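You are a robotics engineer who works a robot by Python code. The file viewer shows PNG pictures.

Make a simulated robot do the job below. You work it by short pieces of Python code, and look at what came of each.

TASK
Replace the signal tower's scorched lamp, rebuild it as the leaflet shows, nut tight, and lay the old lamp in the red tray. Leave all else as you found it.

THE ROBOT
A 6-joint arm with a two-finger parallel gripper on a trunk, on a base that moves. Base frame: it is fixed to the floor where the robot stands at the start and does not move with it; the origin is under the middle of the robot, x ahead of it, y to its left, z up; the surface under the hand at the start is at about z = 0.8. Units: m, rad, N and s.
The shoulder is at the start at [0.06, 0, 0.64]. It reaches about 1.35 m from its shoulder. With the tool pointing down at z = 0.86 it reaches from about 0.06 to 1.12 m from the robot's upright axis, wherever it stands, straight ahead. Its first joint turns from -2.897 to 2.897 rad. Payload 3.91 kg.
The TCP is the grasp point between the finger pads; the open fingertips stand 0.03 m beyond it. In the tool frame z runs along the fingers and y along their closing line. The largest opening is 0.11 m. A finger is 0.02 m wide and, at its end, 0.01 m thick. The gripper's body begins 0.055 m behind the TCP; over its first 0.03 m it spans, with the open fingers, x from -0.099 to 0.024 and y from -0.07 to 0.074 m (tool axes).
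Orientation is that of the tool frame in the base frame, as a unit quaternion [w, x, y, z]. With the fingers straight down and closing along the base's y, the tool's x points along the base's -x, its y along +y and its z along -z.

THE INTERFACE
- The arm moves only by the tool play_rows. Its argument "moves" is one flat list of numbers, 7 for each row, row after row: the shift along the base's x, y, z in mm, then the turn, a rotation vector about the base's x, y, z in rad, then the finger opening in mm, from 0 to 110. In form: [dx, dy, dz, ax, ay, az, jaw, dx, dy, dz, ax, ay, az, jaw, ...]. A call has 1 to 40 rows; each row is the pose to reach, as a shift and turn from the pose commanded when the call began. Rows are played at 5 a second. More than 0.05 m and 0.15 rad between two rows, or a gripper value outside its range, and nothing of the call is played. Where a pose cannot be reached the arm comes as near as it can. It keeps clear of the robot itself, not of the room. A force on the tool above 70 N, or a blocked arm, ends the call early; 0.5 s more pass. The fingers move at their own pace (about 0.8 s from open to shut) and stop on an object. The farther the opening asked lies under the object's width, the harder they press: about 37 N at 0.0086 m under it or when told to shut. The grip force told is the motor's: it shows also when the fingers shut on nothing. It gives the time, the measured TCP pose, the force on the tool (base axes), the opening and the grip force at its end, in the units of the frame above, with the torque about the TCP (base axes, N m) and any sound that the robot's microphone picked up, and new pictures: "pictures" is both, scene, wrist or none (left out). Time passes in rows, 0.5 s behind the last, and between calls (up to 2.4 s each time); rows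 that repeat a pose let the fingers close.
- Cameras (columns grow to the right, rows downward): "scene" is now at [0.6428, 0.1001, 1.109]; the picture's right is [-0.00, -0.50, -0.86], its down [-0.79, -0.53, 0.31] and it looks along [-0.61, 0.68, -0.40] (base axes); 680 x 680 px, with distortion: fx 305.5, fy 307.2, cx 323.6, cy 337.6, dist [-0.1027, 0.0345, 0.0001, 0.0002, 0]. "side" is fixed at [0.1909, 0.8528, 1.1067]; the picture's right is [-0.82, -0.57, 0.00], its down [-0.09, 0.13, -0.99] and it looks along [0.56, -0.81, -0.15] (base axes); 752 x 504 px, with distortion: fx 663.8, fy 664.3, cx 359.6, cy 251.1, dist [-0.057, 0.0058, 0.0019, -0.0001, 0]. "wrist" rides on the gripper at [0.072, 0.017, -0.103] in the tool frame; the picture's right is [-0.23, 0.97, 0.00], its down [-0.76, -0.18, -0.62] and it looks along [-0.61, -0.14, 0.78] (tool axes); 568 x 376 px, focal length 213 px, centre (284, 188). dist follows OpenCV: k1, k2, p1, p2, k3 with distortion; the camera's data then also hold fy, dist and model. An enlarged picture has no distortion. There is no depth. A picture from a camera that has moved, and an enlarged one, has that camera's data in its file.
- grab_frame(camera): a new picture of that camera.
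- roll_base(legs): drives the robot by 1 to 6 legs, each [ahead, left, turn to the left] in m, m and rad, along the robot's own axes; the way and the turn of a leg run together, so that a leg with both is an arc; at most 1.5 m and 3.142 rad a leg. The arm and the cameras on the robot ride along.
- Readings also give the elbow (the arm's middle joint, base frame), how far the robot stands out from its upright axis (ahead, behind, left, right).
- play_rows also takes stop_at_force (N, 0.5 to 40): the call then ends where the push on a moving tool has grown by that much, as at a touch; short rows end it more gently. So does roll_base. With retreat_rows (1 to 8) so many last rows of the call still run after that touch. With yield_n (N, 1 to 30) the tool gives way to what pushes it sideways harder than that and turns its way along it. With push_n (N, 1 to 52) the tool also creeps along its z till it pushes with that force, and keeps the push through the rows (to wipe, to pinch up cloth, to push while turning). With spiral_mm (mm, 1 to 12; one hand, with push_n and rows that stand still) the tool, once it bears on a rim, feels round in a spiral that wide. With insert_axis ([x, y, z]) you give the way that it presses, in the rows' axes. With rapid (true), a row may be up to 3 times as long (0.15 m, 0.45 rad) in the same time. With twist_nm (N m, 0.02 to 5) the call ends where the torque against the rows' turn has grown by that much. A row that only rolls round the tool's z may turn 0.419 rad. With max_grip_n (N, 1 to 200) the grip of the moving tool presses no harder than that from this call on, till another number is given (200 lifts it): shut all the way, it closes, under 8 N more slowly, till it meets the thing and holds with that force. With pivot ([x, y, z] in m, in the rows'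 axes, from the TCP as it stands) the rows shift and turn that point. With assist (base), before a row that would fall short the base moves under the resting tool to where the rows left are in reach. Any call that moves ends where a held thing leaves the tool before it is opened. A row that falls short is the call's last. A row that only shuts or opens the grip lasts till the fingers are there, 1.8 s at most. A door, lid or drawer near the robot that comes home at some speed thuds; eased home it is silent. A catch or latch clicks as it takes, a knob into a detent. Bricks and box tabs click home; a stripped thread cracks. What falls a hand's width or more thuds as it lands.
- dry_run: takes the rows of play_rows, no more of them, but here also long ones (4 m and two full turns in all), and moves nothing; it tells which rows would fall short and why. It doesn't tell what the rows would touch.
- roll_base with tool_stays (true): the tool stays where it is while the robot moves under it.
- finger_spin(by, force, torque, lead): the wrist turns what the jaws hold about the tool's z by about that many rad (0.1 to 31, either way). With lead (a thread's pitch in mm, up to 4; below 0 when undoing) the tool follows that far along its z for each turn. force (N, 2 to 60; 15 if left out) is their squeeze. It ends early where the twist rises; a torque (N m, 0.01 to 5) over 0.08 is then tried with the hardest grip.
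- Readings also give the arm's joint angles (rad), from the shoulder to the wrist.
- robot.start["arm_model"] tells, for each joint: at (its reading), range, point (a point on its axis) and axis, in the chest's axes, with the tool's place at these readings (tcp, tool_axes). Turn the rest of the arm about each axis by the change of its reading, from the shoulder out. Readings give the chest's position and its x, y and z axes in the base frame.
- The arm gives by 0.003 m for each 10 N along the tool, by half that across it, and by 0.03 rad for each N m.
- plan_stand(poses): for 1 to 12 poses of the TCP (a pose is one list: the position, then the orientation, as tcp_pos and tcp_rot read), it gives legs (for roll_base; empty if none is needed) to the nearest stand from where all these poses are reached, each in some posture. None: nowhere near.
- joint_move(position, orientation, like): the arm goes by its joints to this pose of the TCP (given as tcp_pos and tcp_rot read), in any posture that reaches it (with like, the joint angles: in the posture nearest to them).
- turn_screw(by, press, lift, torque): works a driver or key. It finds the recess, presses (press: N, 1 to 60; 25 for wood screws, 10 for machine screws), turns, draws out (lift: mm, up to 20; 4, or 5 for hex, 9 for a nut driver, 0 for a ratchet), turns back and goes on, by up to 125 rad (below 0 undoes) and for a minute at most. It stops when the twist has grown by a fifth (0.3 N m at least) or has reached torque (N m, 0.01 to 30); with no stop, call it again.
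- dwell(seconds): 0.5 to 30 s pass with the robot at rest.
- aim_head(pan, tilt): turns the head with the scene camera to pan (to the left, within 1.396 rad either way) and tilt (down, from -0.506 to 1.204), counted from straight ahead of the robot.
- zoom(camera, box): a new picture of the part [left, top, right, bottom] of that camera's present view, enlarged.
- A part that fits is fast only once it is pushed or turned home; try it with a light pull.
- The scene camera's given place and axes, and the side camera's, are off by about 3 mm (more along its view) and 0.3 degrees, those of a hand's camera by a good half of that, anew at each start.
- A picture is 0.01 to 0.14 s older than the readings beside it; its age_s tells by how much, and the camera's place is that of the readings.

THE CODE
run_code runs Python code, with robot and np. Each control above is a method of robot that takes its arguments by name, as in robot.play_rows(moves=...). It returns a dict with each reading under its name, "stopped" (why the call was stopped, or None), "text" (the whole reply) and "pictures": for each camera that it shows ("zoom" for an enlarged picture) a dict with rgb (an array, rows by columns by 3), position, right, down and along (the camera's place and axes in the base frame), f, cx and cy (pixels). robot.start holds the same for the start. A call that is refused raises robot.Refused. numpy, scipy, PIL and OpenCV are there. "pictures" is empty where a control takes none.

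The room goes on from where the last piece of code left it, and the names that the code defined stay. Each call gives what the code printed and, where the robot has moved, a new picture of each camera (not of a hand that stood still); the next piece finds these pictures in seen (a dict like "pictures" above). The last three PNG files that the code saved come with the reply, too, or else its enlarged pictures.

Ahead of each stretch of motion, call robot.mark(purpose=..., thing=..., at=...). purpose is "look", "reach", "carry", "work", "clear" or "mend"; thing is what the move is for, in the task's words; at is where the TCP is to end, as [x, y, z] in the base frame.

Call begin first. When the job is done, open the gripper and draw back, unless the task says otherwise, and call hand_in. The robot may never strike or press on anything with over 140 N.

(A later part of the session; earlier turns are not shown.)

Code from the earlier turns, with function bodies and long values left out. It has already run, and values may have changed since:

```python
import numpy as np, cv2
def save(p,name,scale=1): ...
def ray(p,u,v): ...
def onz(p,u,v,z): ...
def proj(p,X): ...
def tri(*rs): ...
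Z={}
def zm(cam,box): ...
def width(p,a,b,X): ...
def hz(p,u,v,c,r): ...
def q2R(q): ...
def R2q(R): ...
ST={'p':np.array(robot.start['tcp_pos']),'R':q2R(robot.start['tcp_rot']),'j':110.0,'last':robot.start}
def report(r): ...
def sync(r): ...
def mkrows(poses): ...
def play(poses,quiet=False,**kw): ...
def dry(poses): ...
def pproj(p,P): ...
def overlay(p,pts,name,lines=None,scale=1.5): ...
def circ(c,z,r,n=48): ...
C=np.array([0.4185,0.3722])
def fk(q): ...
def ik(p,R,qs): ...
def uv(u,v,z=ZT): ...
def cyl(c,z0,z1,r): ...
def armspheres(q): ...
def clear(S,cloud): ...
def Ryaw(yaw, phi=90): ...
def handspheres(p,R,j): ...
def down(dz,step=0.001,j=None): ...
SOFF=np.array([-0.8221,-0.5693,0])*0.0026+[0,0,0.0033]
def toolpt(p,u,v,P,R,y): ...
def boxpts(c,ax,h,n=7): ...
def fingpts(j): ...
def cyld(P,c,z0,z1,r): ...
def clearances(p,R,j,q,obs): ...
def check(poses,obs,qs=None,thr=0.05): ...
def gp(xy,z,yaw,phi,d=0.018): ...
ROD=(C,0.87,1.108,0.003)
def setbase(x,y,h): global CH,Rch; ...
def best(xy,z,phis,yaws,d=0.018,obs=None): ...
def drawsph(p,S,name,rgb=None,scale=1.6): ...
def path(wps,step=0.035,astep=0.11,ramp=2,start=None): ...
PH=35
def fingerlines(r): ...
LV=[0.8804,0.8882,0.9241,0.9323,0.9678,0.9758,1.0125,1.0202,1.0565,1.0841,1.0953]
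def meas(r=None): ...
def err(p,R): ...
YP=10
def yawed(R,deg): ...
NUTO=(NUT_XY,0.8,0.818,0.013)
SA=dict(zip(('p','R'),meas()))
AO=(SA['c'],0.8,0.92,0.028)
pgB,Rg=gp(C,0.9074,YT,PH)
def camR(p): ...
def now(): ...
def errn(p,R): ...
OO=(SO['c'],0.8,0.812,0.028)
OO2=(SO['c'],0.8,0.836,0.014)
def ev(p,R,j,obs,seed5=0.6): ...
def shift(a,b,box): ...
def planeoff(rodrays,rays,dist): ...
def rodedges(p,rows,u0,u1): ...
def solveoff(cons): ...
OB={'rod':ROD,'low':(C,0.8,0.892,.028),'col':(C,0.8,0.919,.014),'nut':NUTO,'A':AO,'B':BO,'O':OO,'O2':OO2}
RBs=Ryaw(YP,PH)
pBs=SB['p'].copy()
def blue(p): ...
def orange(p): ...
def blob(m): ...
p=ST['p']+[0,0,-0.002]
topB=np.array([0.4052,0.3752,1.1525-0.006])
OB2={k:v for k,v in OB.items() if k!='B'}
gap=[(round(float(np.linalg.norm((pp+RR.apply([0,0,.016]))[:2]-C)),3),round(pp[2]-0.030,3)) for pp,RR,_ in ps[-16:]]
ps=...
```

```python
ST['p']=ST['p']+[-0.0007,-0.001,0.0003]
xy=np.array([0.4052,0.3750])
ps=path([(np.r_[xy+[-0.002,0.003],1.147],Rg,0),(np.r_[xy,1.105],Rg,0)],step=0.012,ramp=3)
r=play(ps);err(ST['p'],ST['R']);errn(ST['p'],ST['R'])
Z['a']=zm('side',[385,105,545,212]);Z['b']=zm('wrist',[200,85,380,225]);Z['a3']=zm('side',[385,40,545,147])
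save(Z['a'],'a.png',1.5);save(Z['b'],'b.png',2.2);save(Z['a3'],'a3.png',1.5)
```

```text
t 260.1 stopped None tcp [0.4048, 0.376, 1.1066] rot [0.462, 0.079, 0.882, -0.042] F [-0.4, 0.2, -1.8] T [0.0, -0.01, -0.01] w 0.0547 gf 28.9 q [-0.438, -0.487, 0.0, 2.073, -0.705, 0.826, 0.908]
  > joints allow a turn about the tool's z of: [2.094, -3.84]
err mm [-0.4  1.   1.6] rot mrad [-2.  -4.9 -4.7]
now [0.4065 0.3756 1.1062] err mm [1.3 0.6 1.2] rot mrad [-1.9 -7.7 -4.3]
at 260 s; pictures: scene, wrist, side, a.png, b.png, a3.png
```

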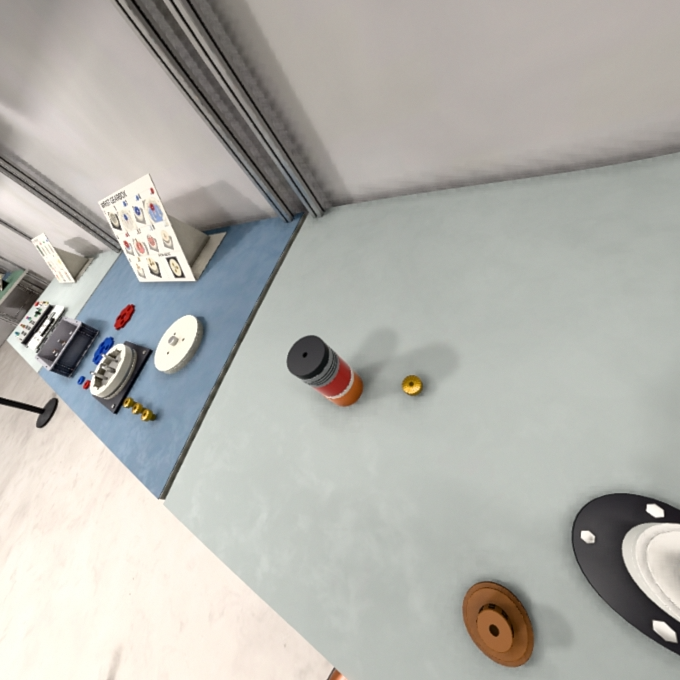

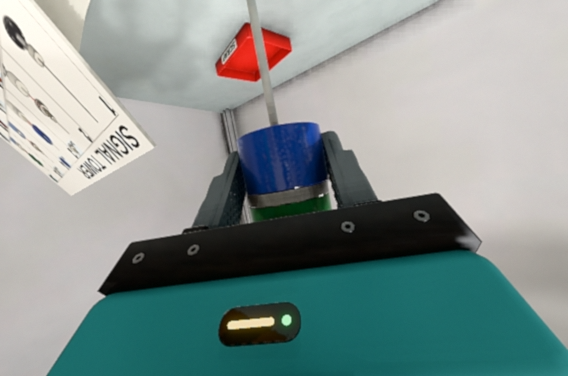

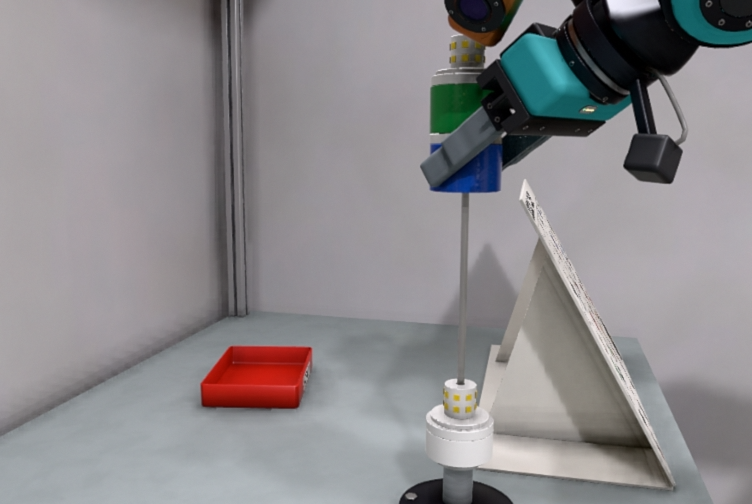

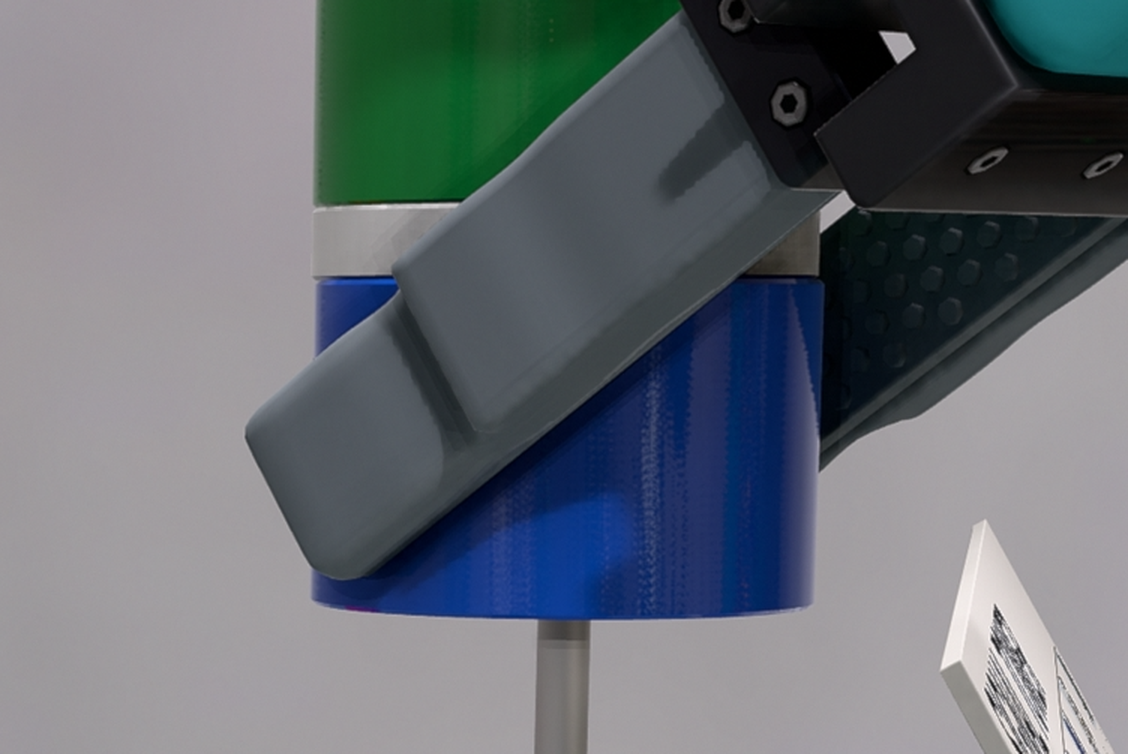

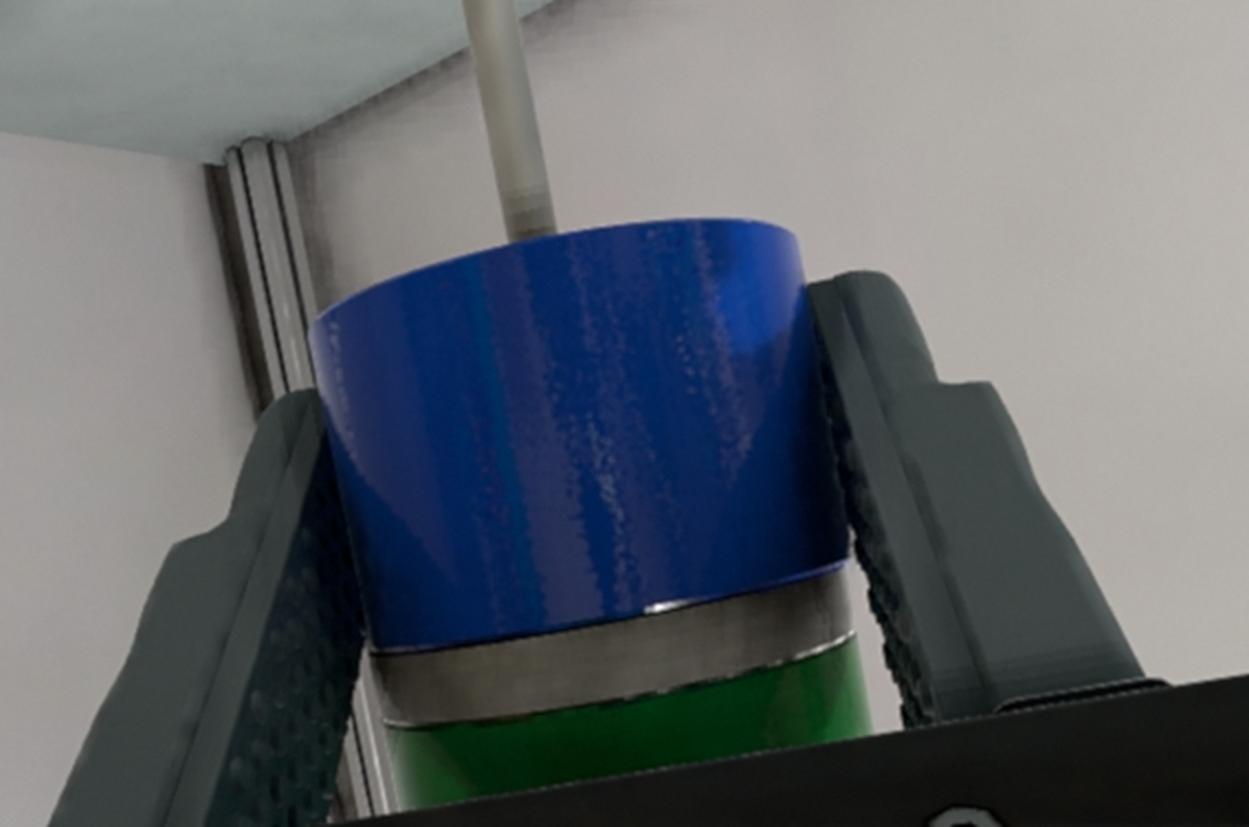

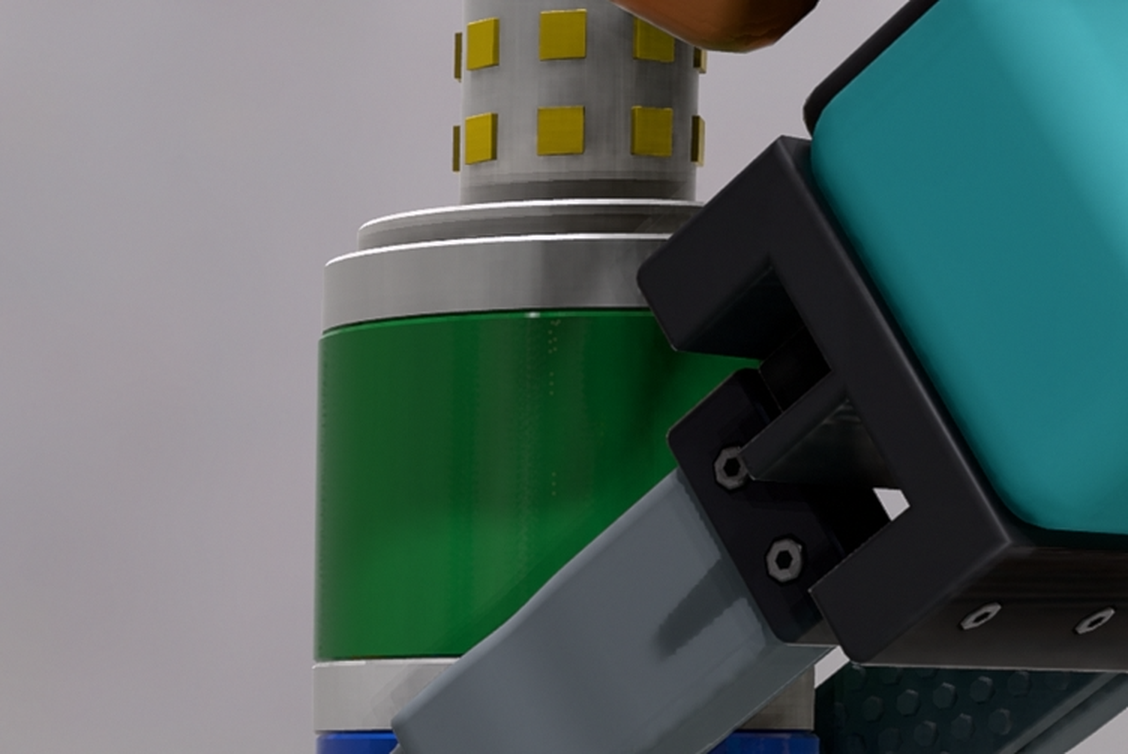

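```python
RODS=[ray(Z['O_top_s'],365.5,400),ray(Z['a2'],377.5,30)]
Z['r']=zm('wrist',[205,0,325,125]);print(rodedges(Z['r'],[5,20,130,190,300,340],170,330))
def sp(p,pts,s): return [ray(p,u/s,v/s) for u,v in pts]
cs2=planeoff(RODS,sp(Z['a'],[(313,250),(819,250)],1.5),0.531);cs1=planeoff(RODS,sp(Z['a'],[(311,590),(815,590)],1.5),0.531);cs3=planeoff(RODS,sp(Z['a3'],[(462,190),(697,190)],1.5),0.535)
print(cs1,cs2,cs3,sep='\n')
```

```text
[(5, [(228, 27), (256, 20)]), (20, [(231, 27), (258, 20)]), (130, [(177, 32), (181, 41), (186, 34), (189, 24), (191, 25), (197, 66), (251, 40), (280, 50)]), (190, [(263, 40), (291, 51), (323, 38)]), (300, [(238, 13), (244, 5), (254, 6), (285, 13), (311, 21)]), (340, [(173, 14), (178, 44), (181, 39), (188, 23), (292, 23), (319, 21)])]
(array([0.9016454 , 0.43247456, 0.00115661]), 0.0004046632658218952)
(array([0.9016454 , 0.43247456, 0.00115661]), 0.0010275914591156864)
(array([0.9016454 , 0.43247456, 0.00115661]), 0.0005371805290787367)
at 260 s; pictures: 260_zoom.png
```

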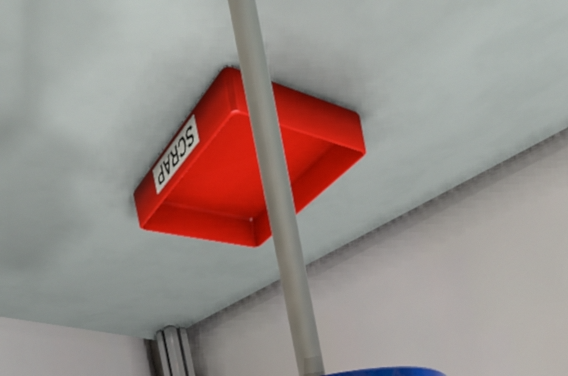

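```python
RW=[ray(Z['r'],242,5),ray(Z['r'],305.5,340)]
cw1=planeoff(RW,sp(Z['b'],[(309,335),(799,245)],2.2),0.14);cw2=planeoff(RW,sp(Z['b'],[(378,700),(852,610)],2.2),0.14)
print(cw1,cw2);print('lens',solveoff([cw1,cs1])*1000,'lamp2',solveoff([cw2,cs2])*1000,'lamp3~',solveoff([cw2,cs3])*1000)
```

```text
(array([-3.05220026e-01, -9.52281599e-01,  7.01212055e-04]), -0.001095464952339875) (array([-3.05220026e-01, -9.52281599e-01,  7.01212055e-04]), -0.00025948032588422247)
lens [-0.12166922  1.18935495] lamp2 [ 1.19228385 -0.10966145] lamp3~ [0.5495696  0.09633776]
at 260 s; pictures: none, as the robot has not moved
```

```python
p=ST['p']+[-0.0009,0,0]
ps=[(p+[0,0,-0.002*(i+1)],ST['R'],0) for i in range(7)]
r=play(ps,stop_at_force=4);errn(ST['p'],ST['R'])
Z['a']=zm('side',[385,105,545,212]);Z['b']=zm('wrist',[200,85,380,225])
```

```text
t 262.2 stopped None tcp [0.4042, 0.3753, 1.0903] rot [0.462, 0.079, 0.882, -0.042] F [0.2, -0.1, -1.3] T [-0.01, 0.03, 0.02] w 0.0547 gf 28.6 q [-0.438, -0.49, 0.0, 2.101, -0.723, 0.806, 0.93]
  > joints allow a turn about the tool's z of: [2.094, -3.84]
now [0.4051 0.3749 1.0921] err mm [ 0.8 -0.1  1.1] rot mrad [-1.4 -6.9 -6.5]
at 262 s; pictures: scene, wrist, side, 263_zoom.png, 264_zoom.png
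```

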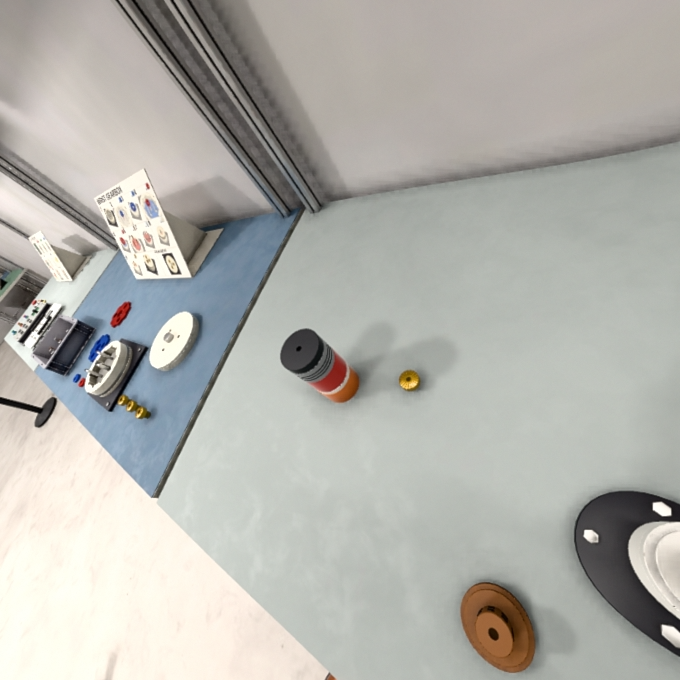

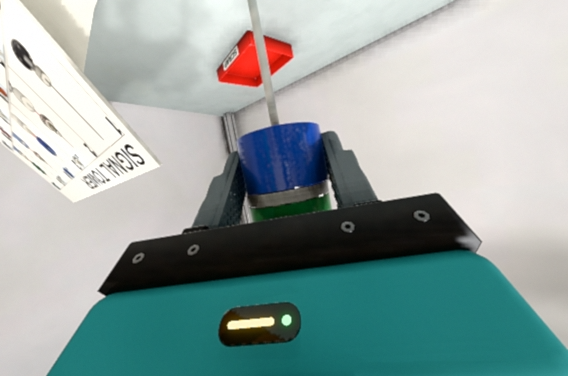

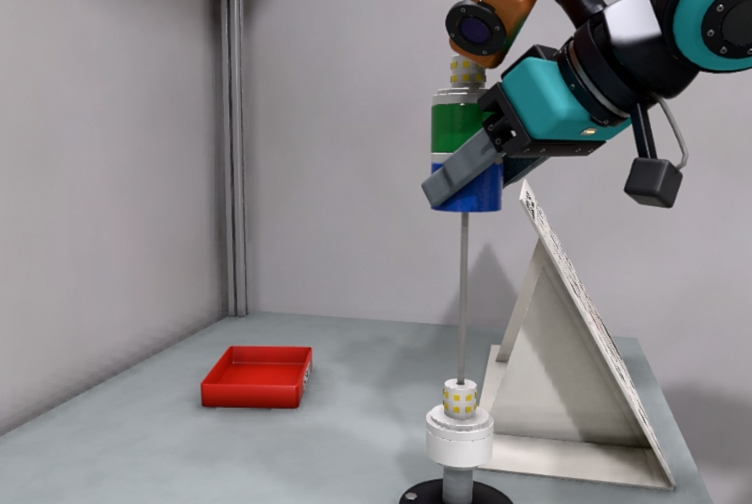

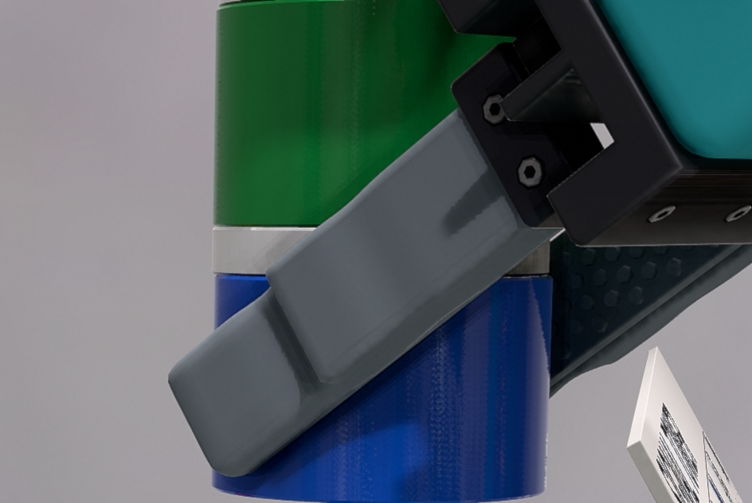

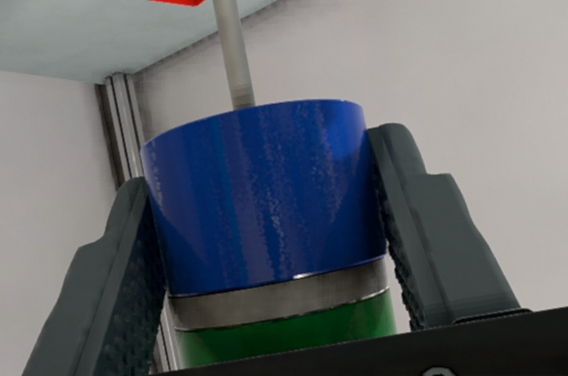

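```python
p=ST['p'].copy()
dz=[0.004,0.011,0.019,0.026,0.031,0.034,0.036,0.038,0.040,0.042,0.044]
r=play([(p+[0,0,-d],ST['R'],0) for d in dz]);errn(ST['p'],ST['R'])
Z['a']=zm('side',[385,105,585,280]);Z['b']=zm('wrist',[200,85,380,225])
```

```text
t 264.7 stopped None tcp [0.4029, 0.3755, 1.0482] rot [0.462, 0.079, 0.882, -0.042] F [-0.4, -0.1, -0.7] T [-0.01, 0.02, -0.04] w 0.0547 gf 28.9 q [-0.44, -0.492, 0.0, 2.183, -0.777, 0.749, 1.009]
  > joints allow a turn about the tool's z of: [1.92, -4.014]
now [0.4035 0.3759 1.0482] err mm [-0.8  0.9  1.2] rot mrad [-3.1 -6.  -4.6]
at 265 s; pictures: scene, wrist, side, 268_zoom.png, 269_zoom.png
```

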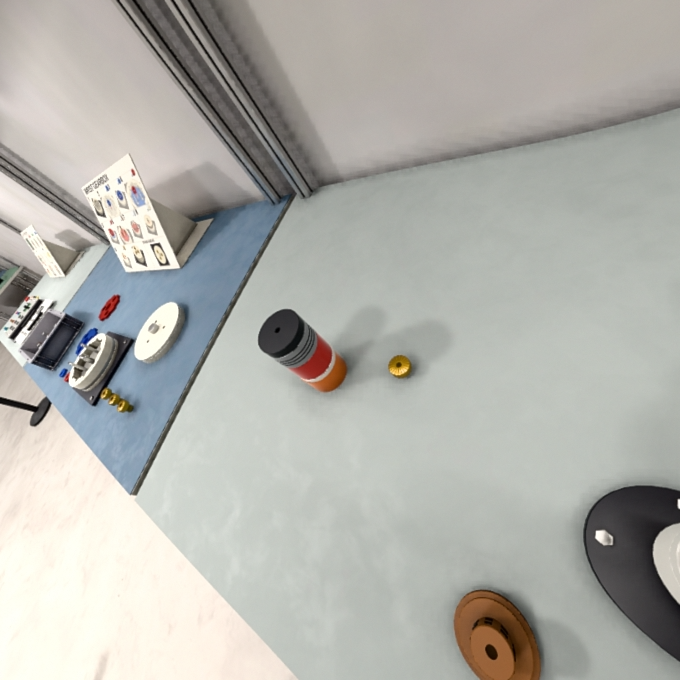

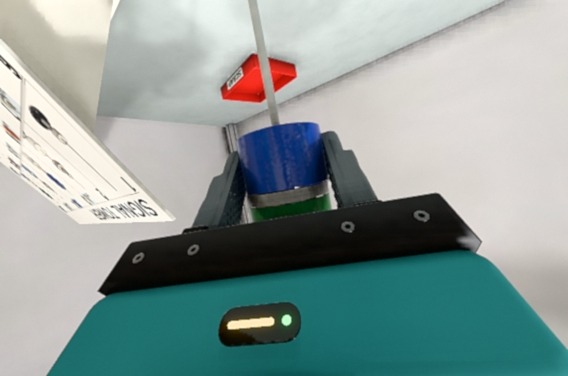

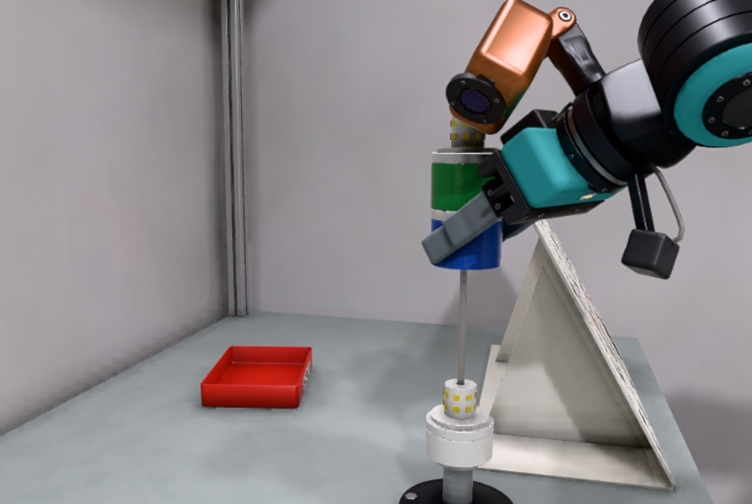

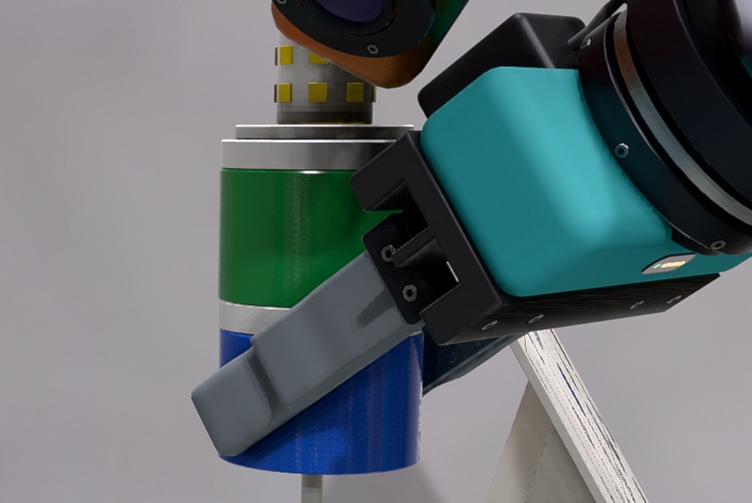

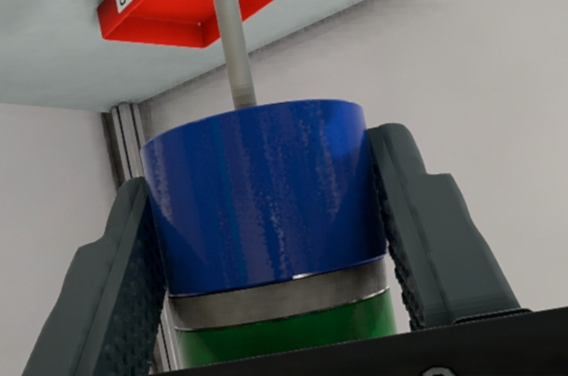

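```python
p=ST['p'].copy()
r=play(path([(np.r_[p[:2]+[0.0012,-0.0006],0.9250],None,0)],step=0.012,ramp=3));errn(ST['p'],ST['R'])
Z['a']=zm('side',[395,385,525,472]);Z['b']=zm('wrist',[205,65,355,165])
save(Z['a'],'a.png',1.5);save(Z['b'],'b.png',2)
```

```text
t 267.9 stopped None tcp [0.4052, 0.374, 0.926] rot [0.462, 0.079, 0.882, -0.041] F [-0.6, 0.4, -1.7] T [0.0, 0.05, 0.0] w 0.0547 gf 28.5 q [-0.436, -0.454, 0.0, 2.386, -1.016, 0.593, 1.309]
  > joints allow a turn about the tool's z of: [1.571, -4.189]
now [0.4043 0.3751 0.9254] err mm [-1.2  0.7  0.4] rot mrad [-2.8 -5.9 -5.7]
at 268 s; pictures: scene, wrist, side, a.png, b.png
```

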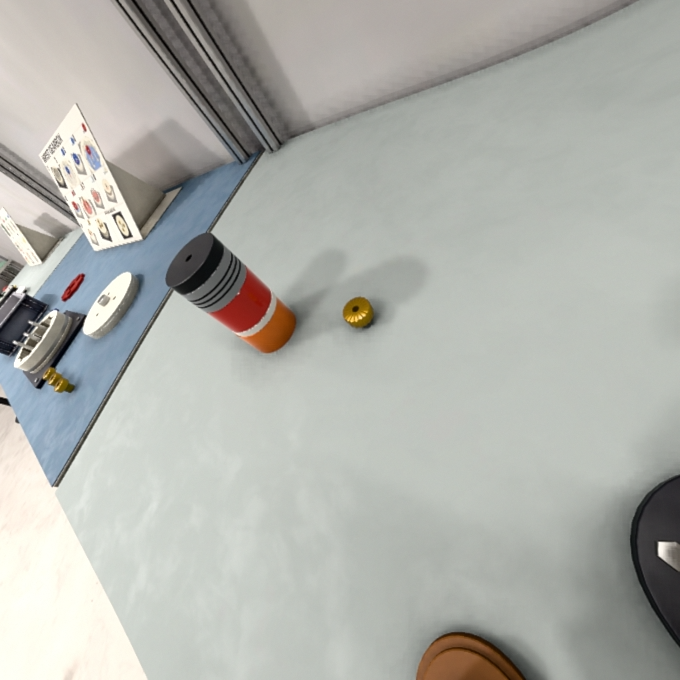

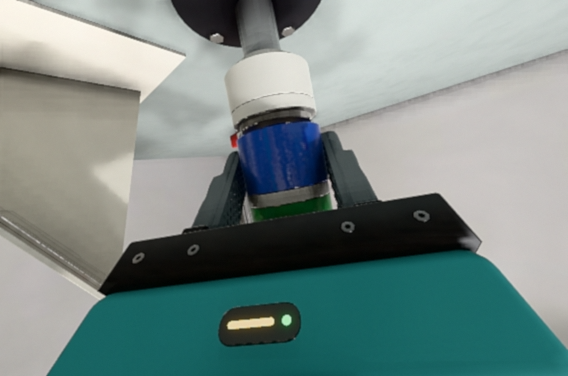

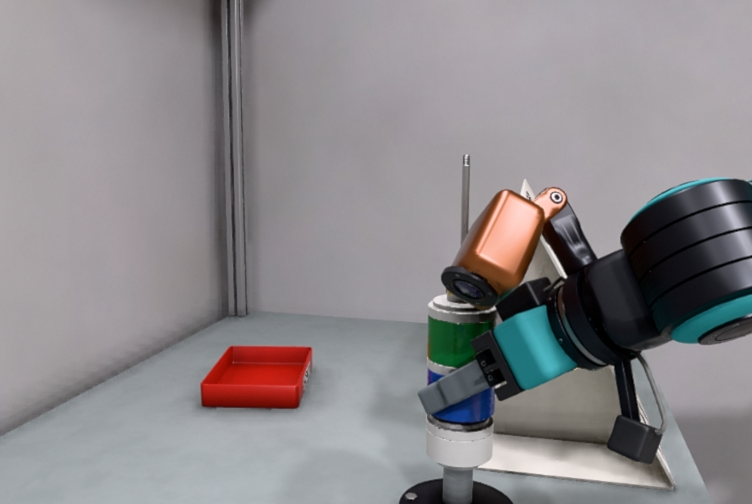

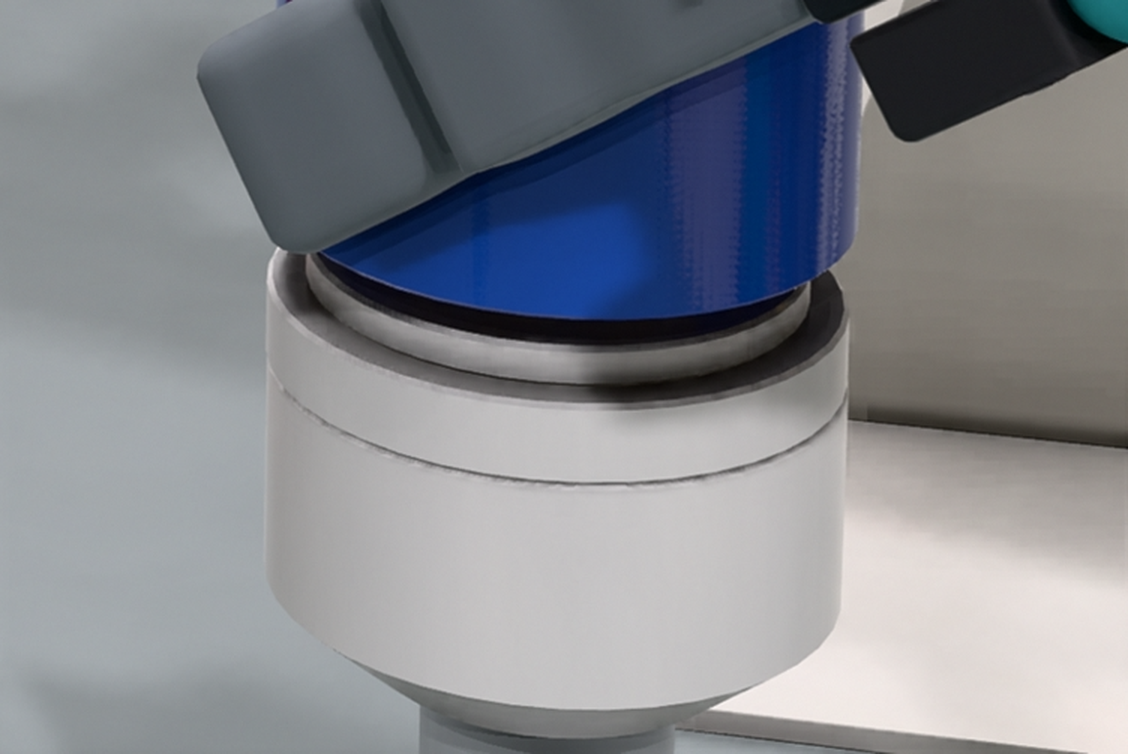

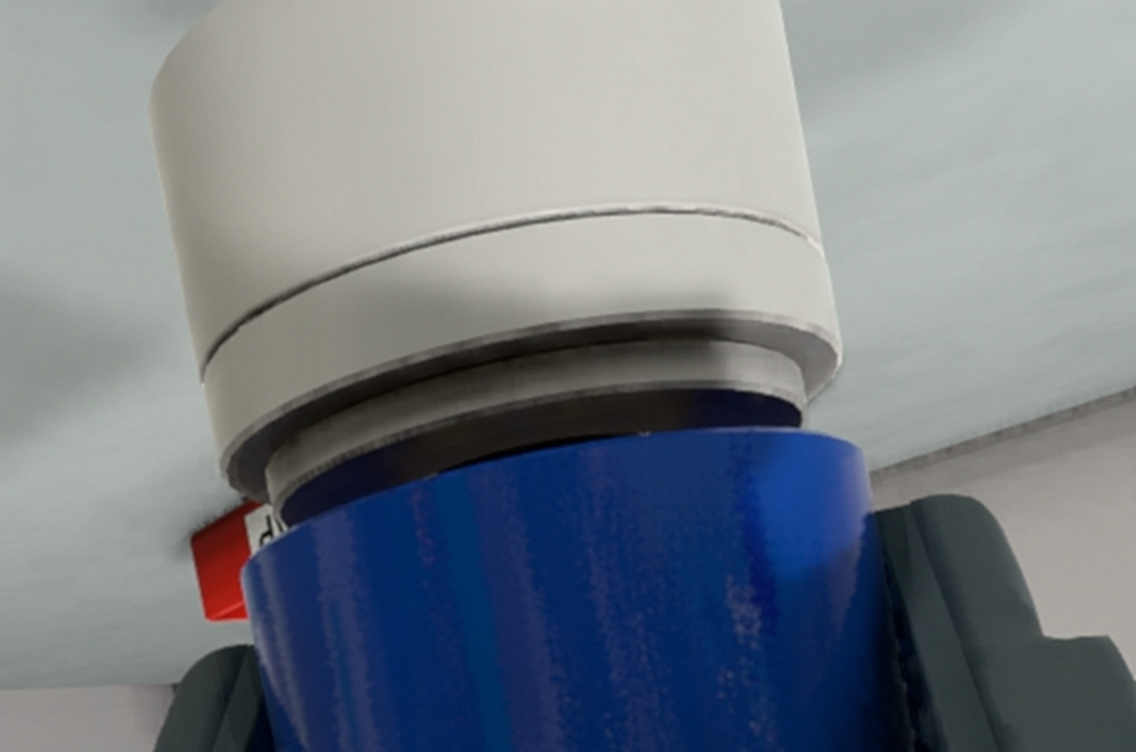

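```python
p=ST['p']+[0.0006,-0.0005,0];z0=meas()[0][2]
r=play([(p+[0,0,-0.001*(i+1)],ST['R'],0) for i in range(13)],stop_at_force=5);errn(ST['p'],ST['R']);print('sank',z0-meas()[0][2])
Z['a']=zm('side',[395,385,525,472]);Z['b']=zm('wrist',[205,65,355,165])
```

```text
t 270.8 stopped stopped in row 12: the force on the tool changed by as much as was asked; the commanded pose now lies on the row's line, as far along as the tool got tcp [0.4051, 0.3752, 0.9165] rot [0.462, 0.079, 0.882, -0.041] F [-0.2, 0.0, 0.5] T [0.06, -0.01, 0.03] w 0.0547 gf 28.5 q [-0.435, -0.447, 0.0, 2.398, -1.04, 0.581, 1.339]
  > joints allow a turn about the tool's z of: [1.571, -4.363]
  > stopped in row 12: the force on the tool changed by as much as was asked; the commanded pose now lies on the row's line, as far along as the tool got
now [0.406  0.3751 0.9174] err mm [ 0.9 -0.1  0.9] rot mrad [-0.9 -2.3 -0.3]
sank 0.009500000000000064
at 271 s; pictures: scene, wrist, side, 278_zoom.png, 279_zoom.png
```

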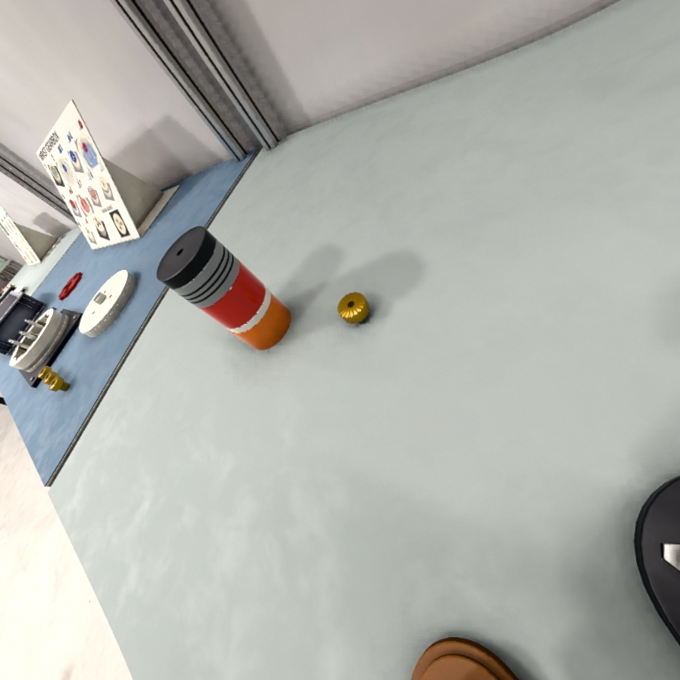

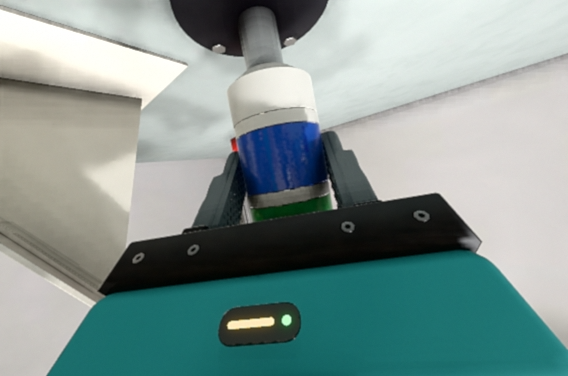

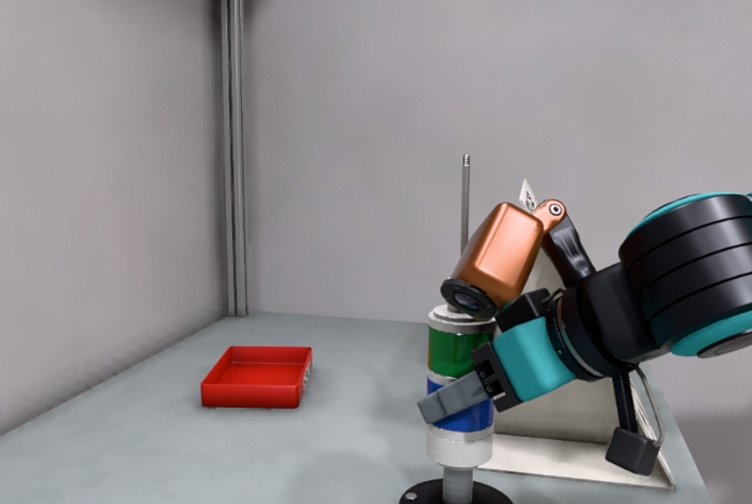

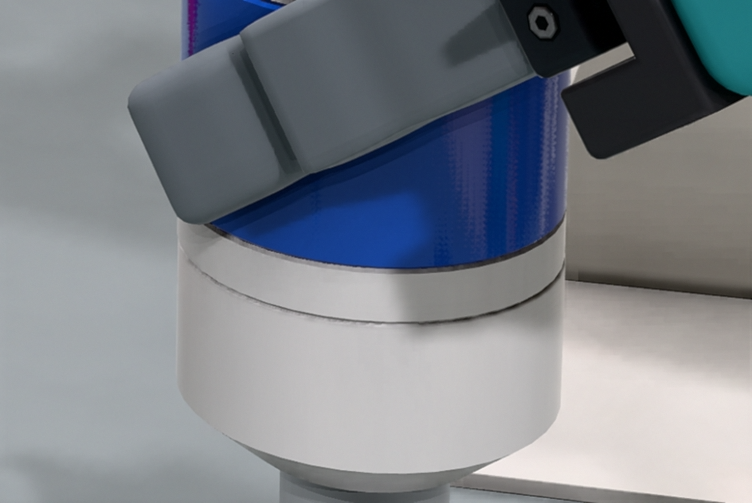

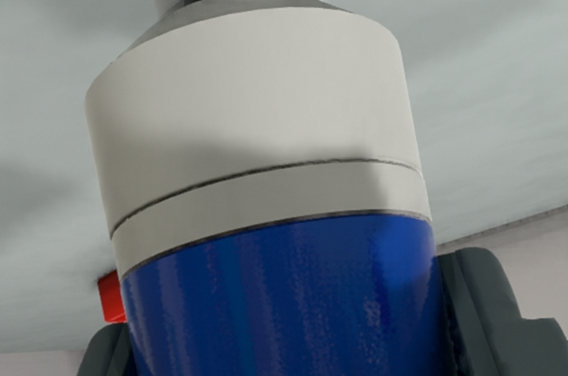

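```python
OB={'rod':ROD,'low':(C,0.8,0.98,.028),'col':(C,0.8,1.006,.014),'nut':NUTO,'A':AO,'O':OO,'O2':OO2}
RAs=Ryaw(YP,PH);hA=RAs.apply([0,0,1]);pAs=SA['p'].copy();pAs[2]=0.8293
p=ST['p'];ho=ST['R'].apply([0,0,1])
ps=path([(p-ho*0.06,None,88),(p-ho*0.095+[-0.01,0.045,-0.005],Ryaw(-6,PH),88),(pAs-hA*0.10+[0.0,-0.05,0.01],Ryaw(7,PH),88),(pAs-hA*0.07,RAs,88),(pAs-hA*0.035,RAs,84)],step=0.032,start=(p,ST['R'],82))
check(ps,OB);dry(ps)
robot.mark(purpose='clear',thing='blue lens',at=(p-ho*0.06).tolist())
r=play([(ST['p'],ST['R'],82)],quiet=True)
robot.mark(purpose='reach',thing='orange lens with the parts above it',at=pAs.tolist())
r=play(ps);err(ST['p'],ST['R']);pn,Rn=errn(ST['p'],ST['R'])
Z['a2']=zm('side',[370,260,560,480]);Z['b']=zm('wrist',[160,60,400,220])
L=fingerlines(r)+[circ(SA['c'],z,.028) for z in (0.8,0.836,0.844)]
overlay(Z['b'],[],'ob.png',L,2);overlay(Z['a2'],[],'a2.png',[circ(C,z,.028)-SOFF for z in LV[:6]])
```

```text
rows 17 ikerr 0.0000 {'hand-table': (0.032, 16), 'fing-table': (0.024, 16), 'hand-rod': (0.033, 0), 'fing-rod': (0.038, 0), 'hand-low': (0.025, 0), 'fing-low': (0.013, 0), 'hand-col': (0.035, 0), 'fing-col': (0.027, 0), 'hand-A': (0.041, 16), 'fing-A': (0.016, 16)} qend [-1.08 -0.11  0.    2.27 -1.28  0.73  1.82] min|q5| 0.60 max dq 0.10
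every row is in reach
t 276.2 stopped None tcp [0.3457, 0.7107, 0.8496] rot [0.461, -0.076, 0.883, 0.039] F [0.6, -0.3, -0.4] T [0.03, -0.07, 0.01] w 0.0849 gf 0.0 q [-1.075, -0.108, 0.0, 2.267, -1.279, 0.738, 1.813]
  > joints allow a turn about the tool's z of: [1.222, -4.712]
err mm [ 2.1 -1.1  0.2] rot mrad [-0.8 -2.5 -3.4]
now [0.3444 0.7123 0.8494] err mm [0.9 0.5 0. ] rot mrad [-1.5 -4.3 -2.9]
at 276 s; pictures: scene, wrist, side, ob.png, a2.png
```

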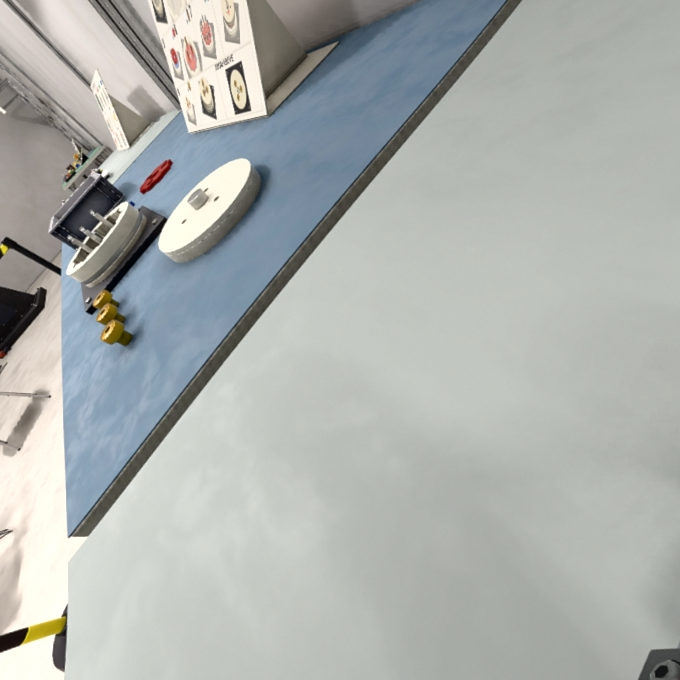

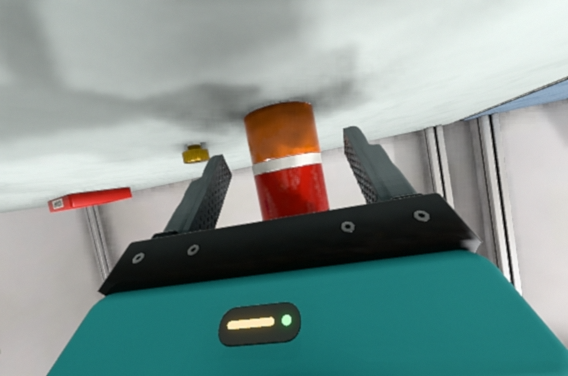

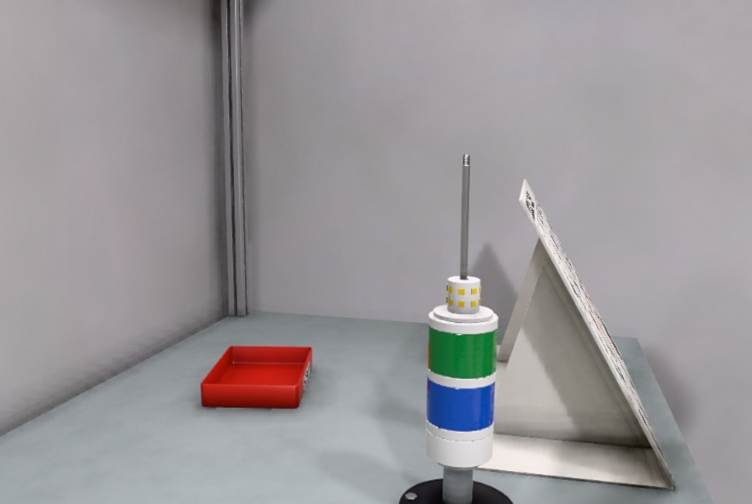

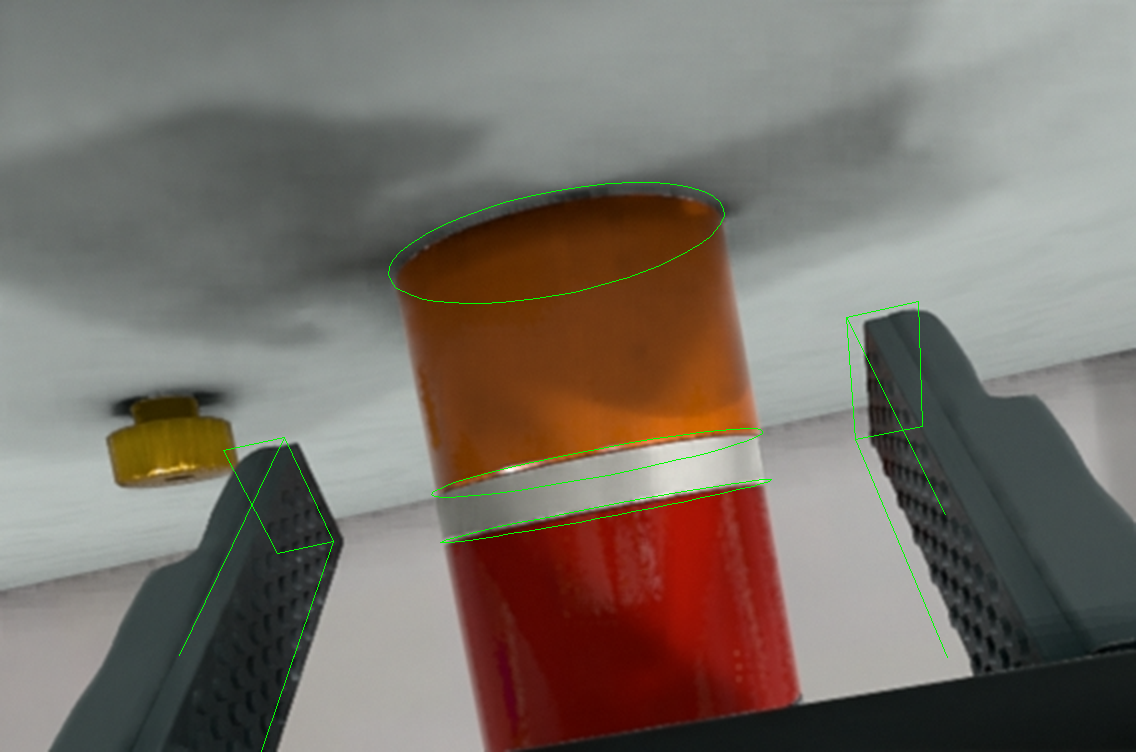

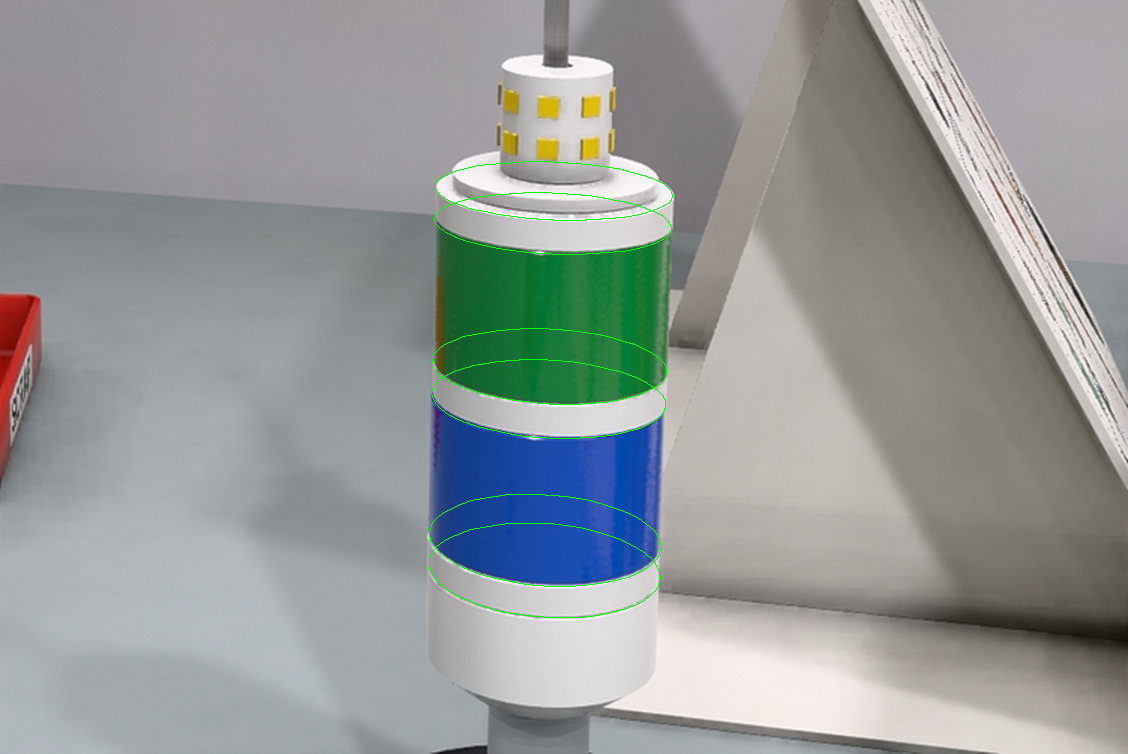

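```python
ST['p']=np.array([0.3447,0.7118,0.8497])
r=play(path([(pAs+[0,0,-0.0005],RAs,72)],step=0.009,ramp=2));err(pAs,RAs);errn(pAs,RAs)
Z['b']=zm('wrist',[160,60,400,220])
print(blob(orange(Z['b'])),blob(orange(Z['A_top_w'])),blob(orange(Z['A_rel'])))
save(np.hstack([Z['b']['rgb'],Z['A_top_w']['rgb']]),'cmp.png')
```

```text
t 278.1 stopped None tcp [0.372, 0.7156, 0.8281] rot [0.458, -0.076, 0.885, 0.037] F [0.6, 0.0, -0.2] T [-0.02, 0.04, 0.04] w 0.0725 gf 0.0 q [-1.03, -0.058, 0.0, 2.258, -1.332, 0.691, 1.852]
  > joints allow a turn about the tool's z of: [1.047, -4.887]
err mm [ 0.2 -1.2 -1.2] rot mrad [-4.9  4.4 -5.3]
now [0.3718 0.7166 0.8276] err mm [ 0.  -0.2 -1.7] rot mrad [-3.6  3.  -4.1]
(array([287.2, 230.5]), array([  181,   147,   213,   172, 28016], dtype=int32)) (array([286.4, 231.6]), array([  175,   144,   231,   199, 31045], dtype=int32)) (array([291.2, 226.9]), array([  186,   143,   211,   172, 27931], dtype=int32))
at 278 s; pictures: scene, wrist, side, cmp.png
```

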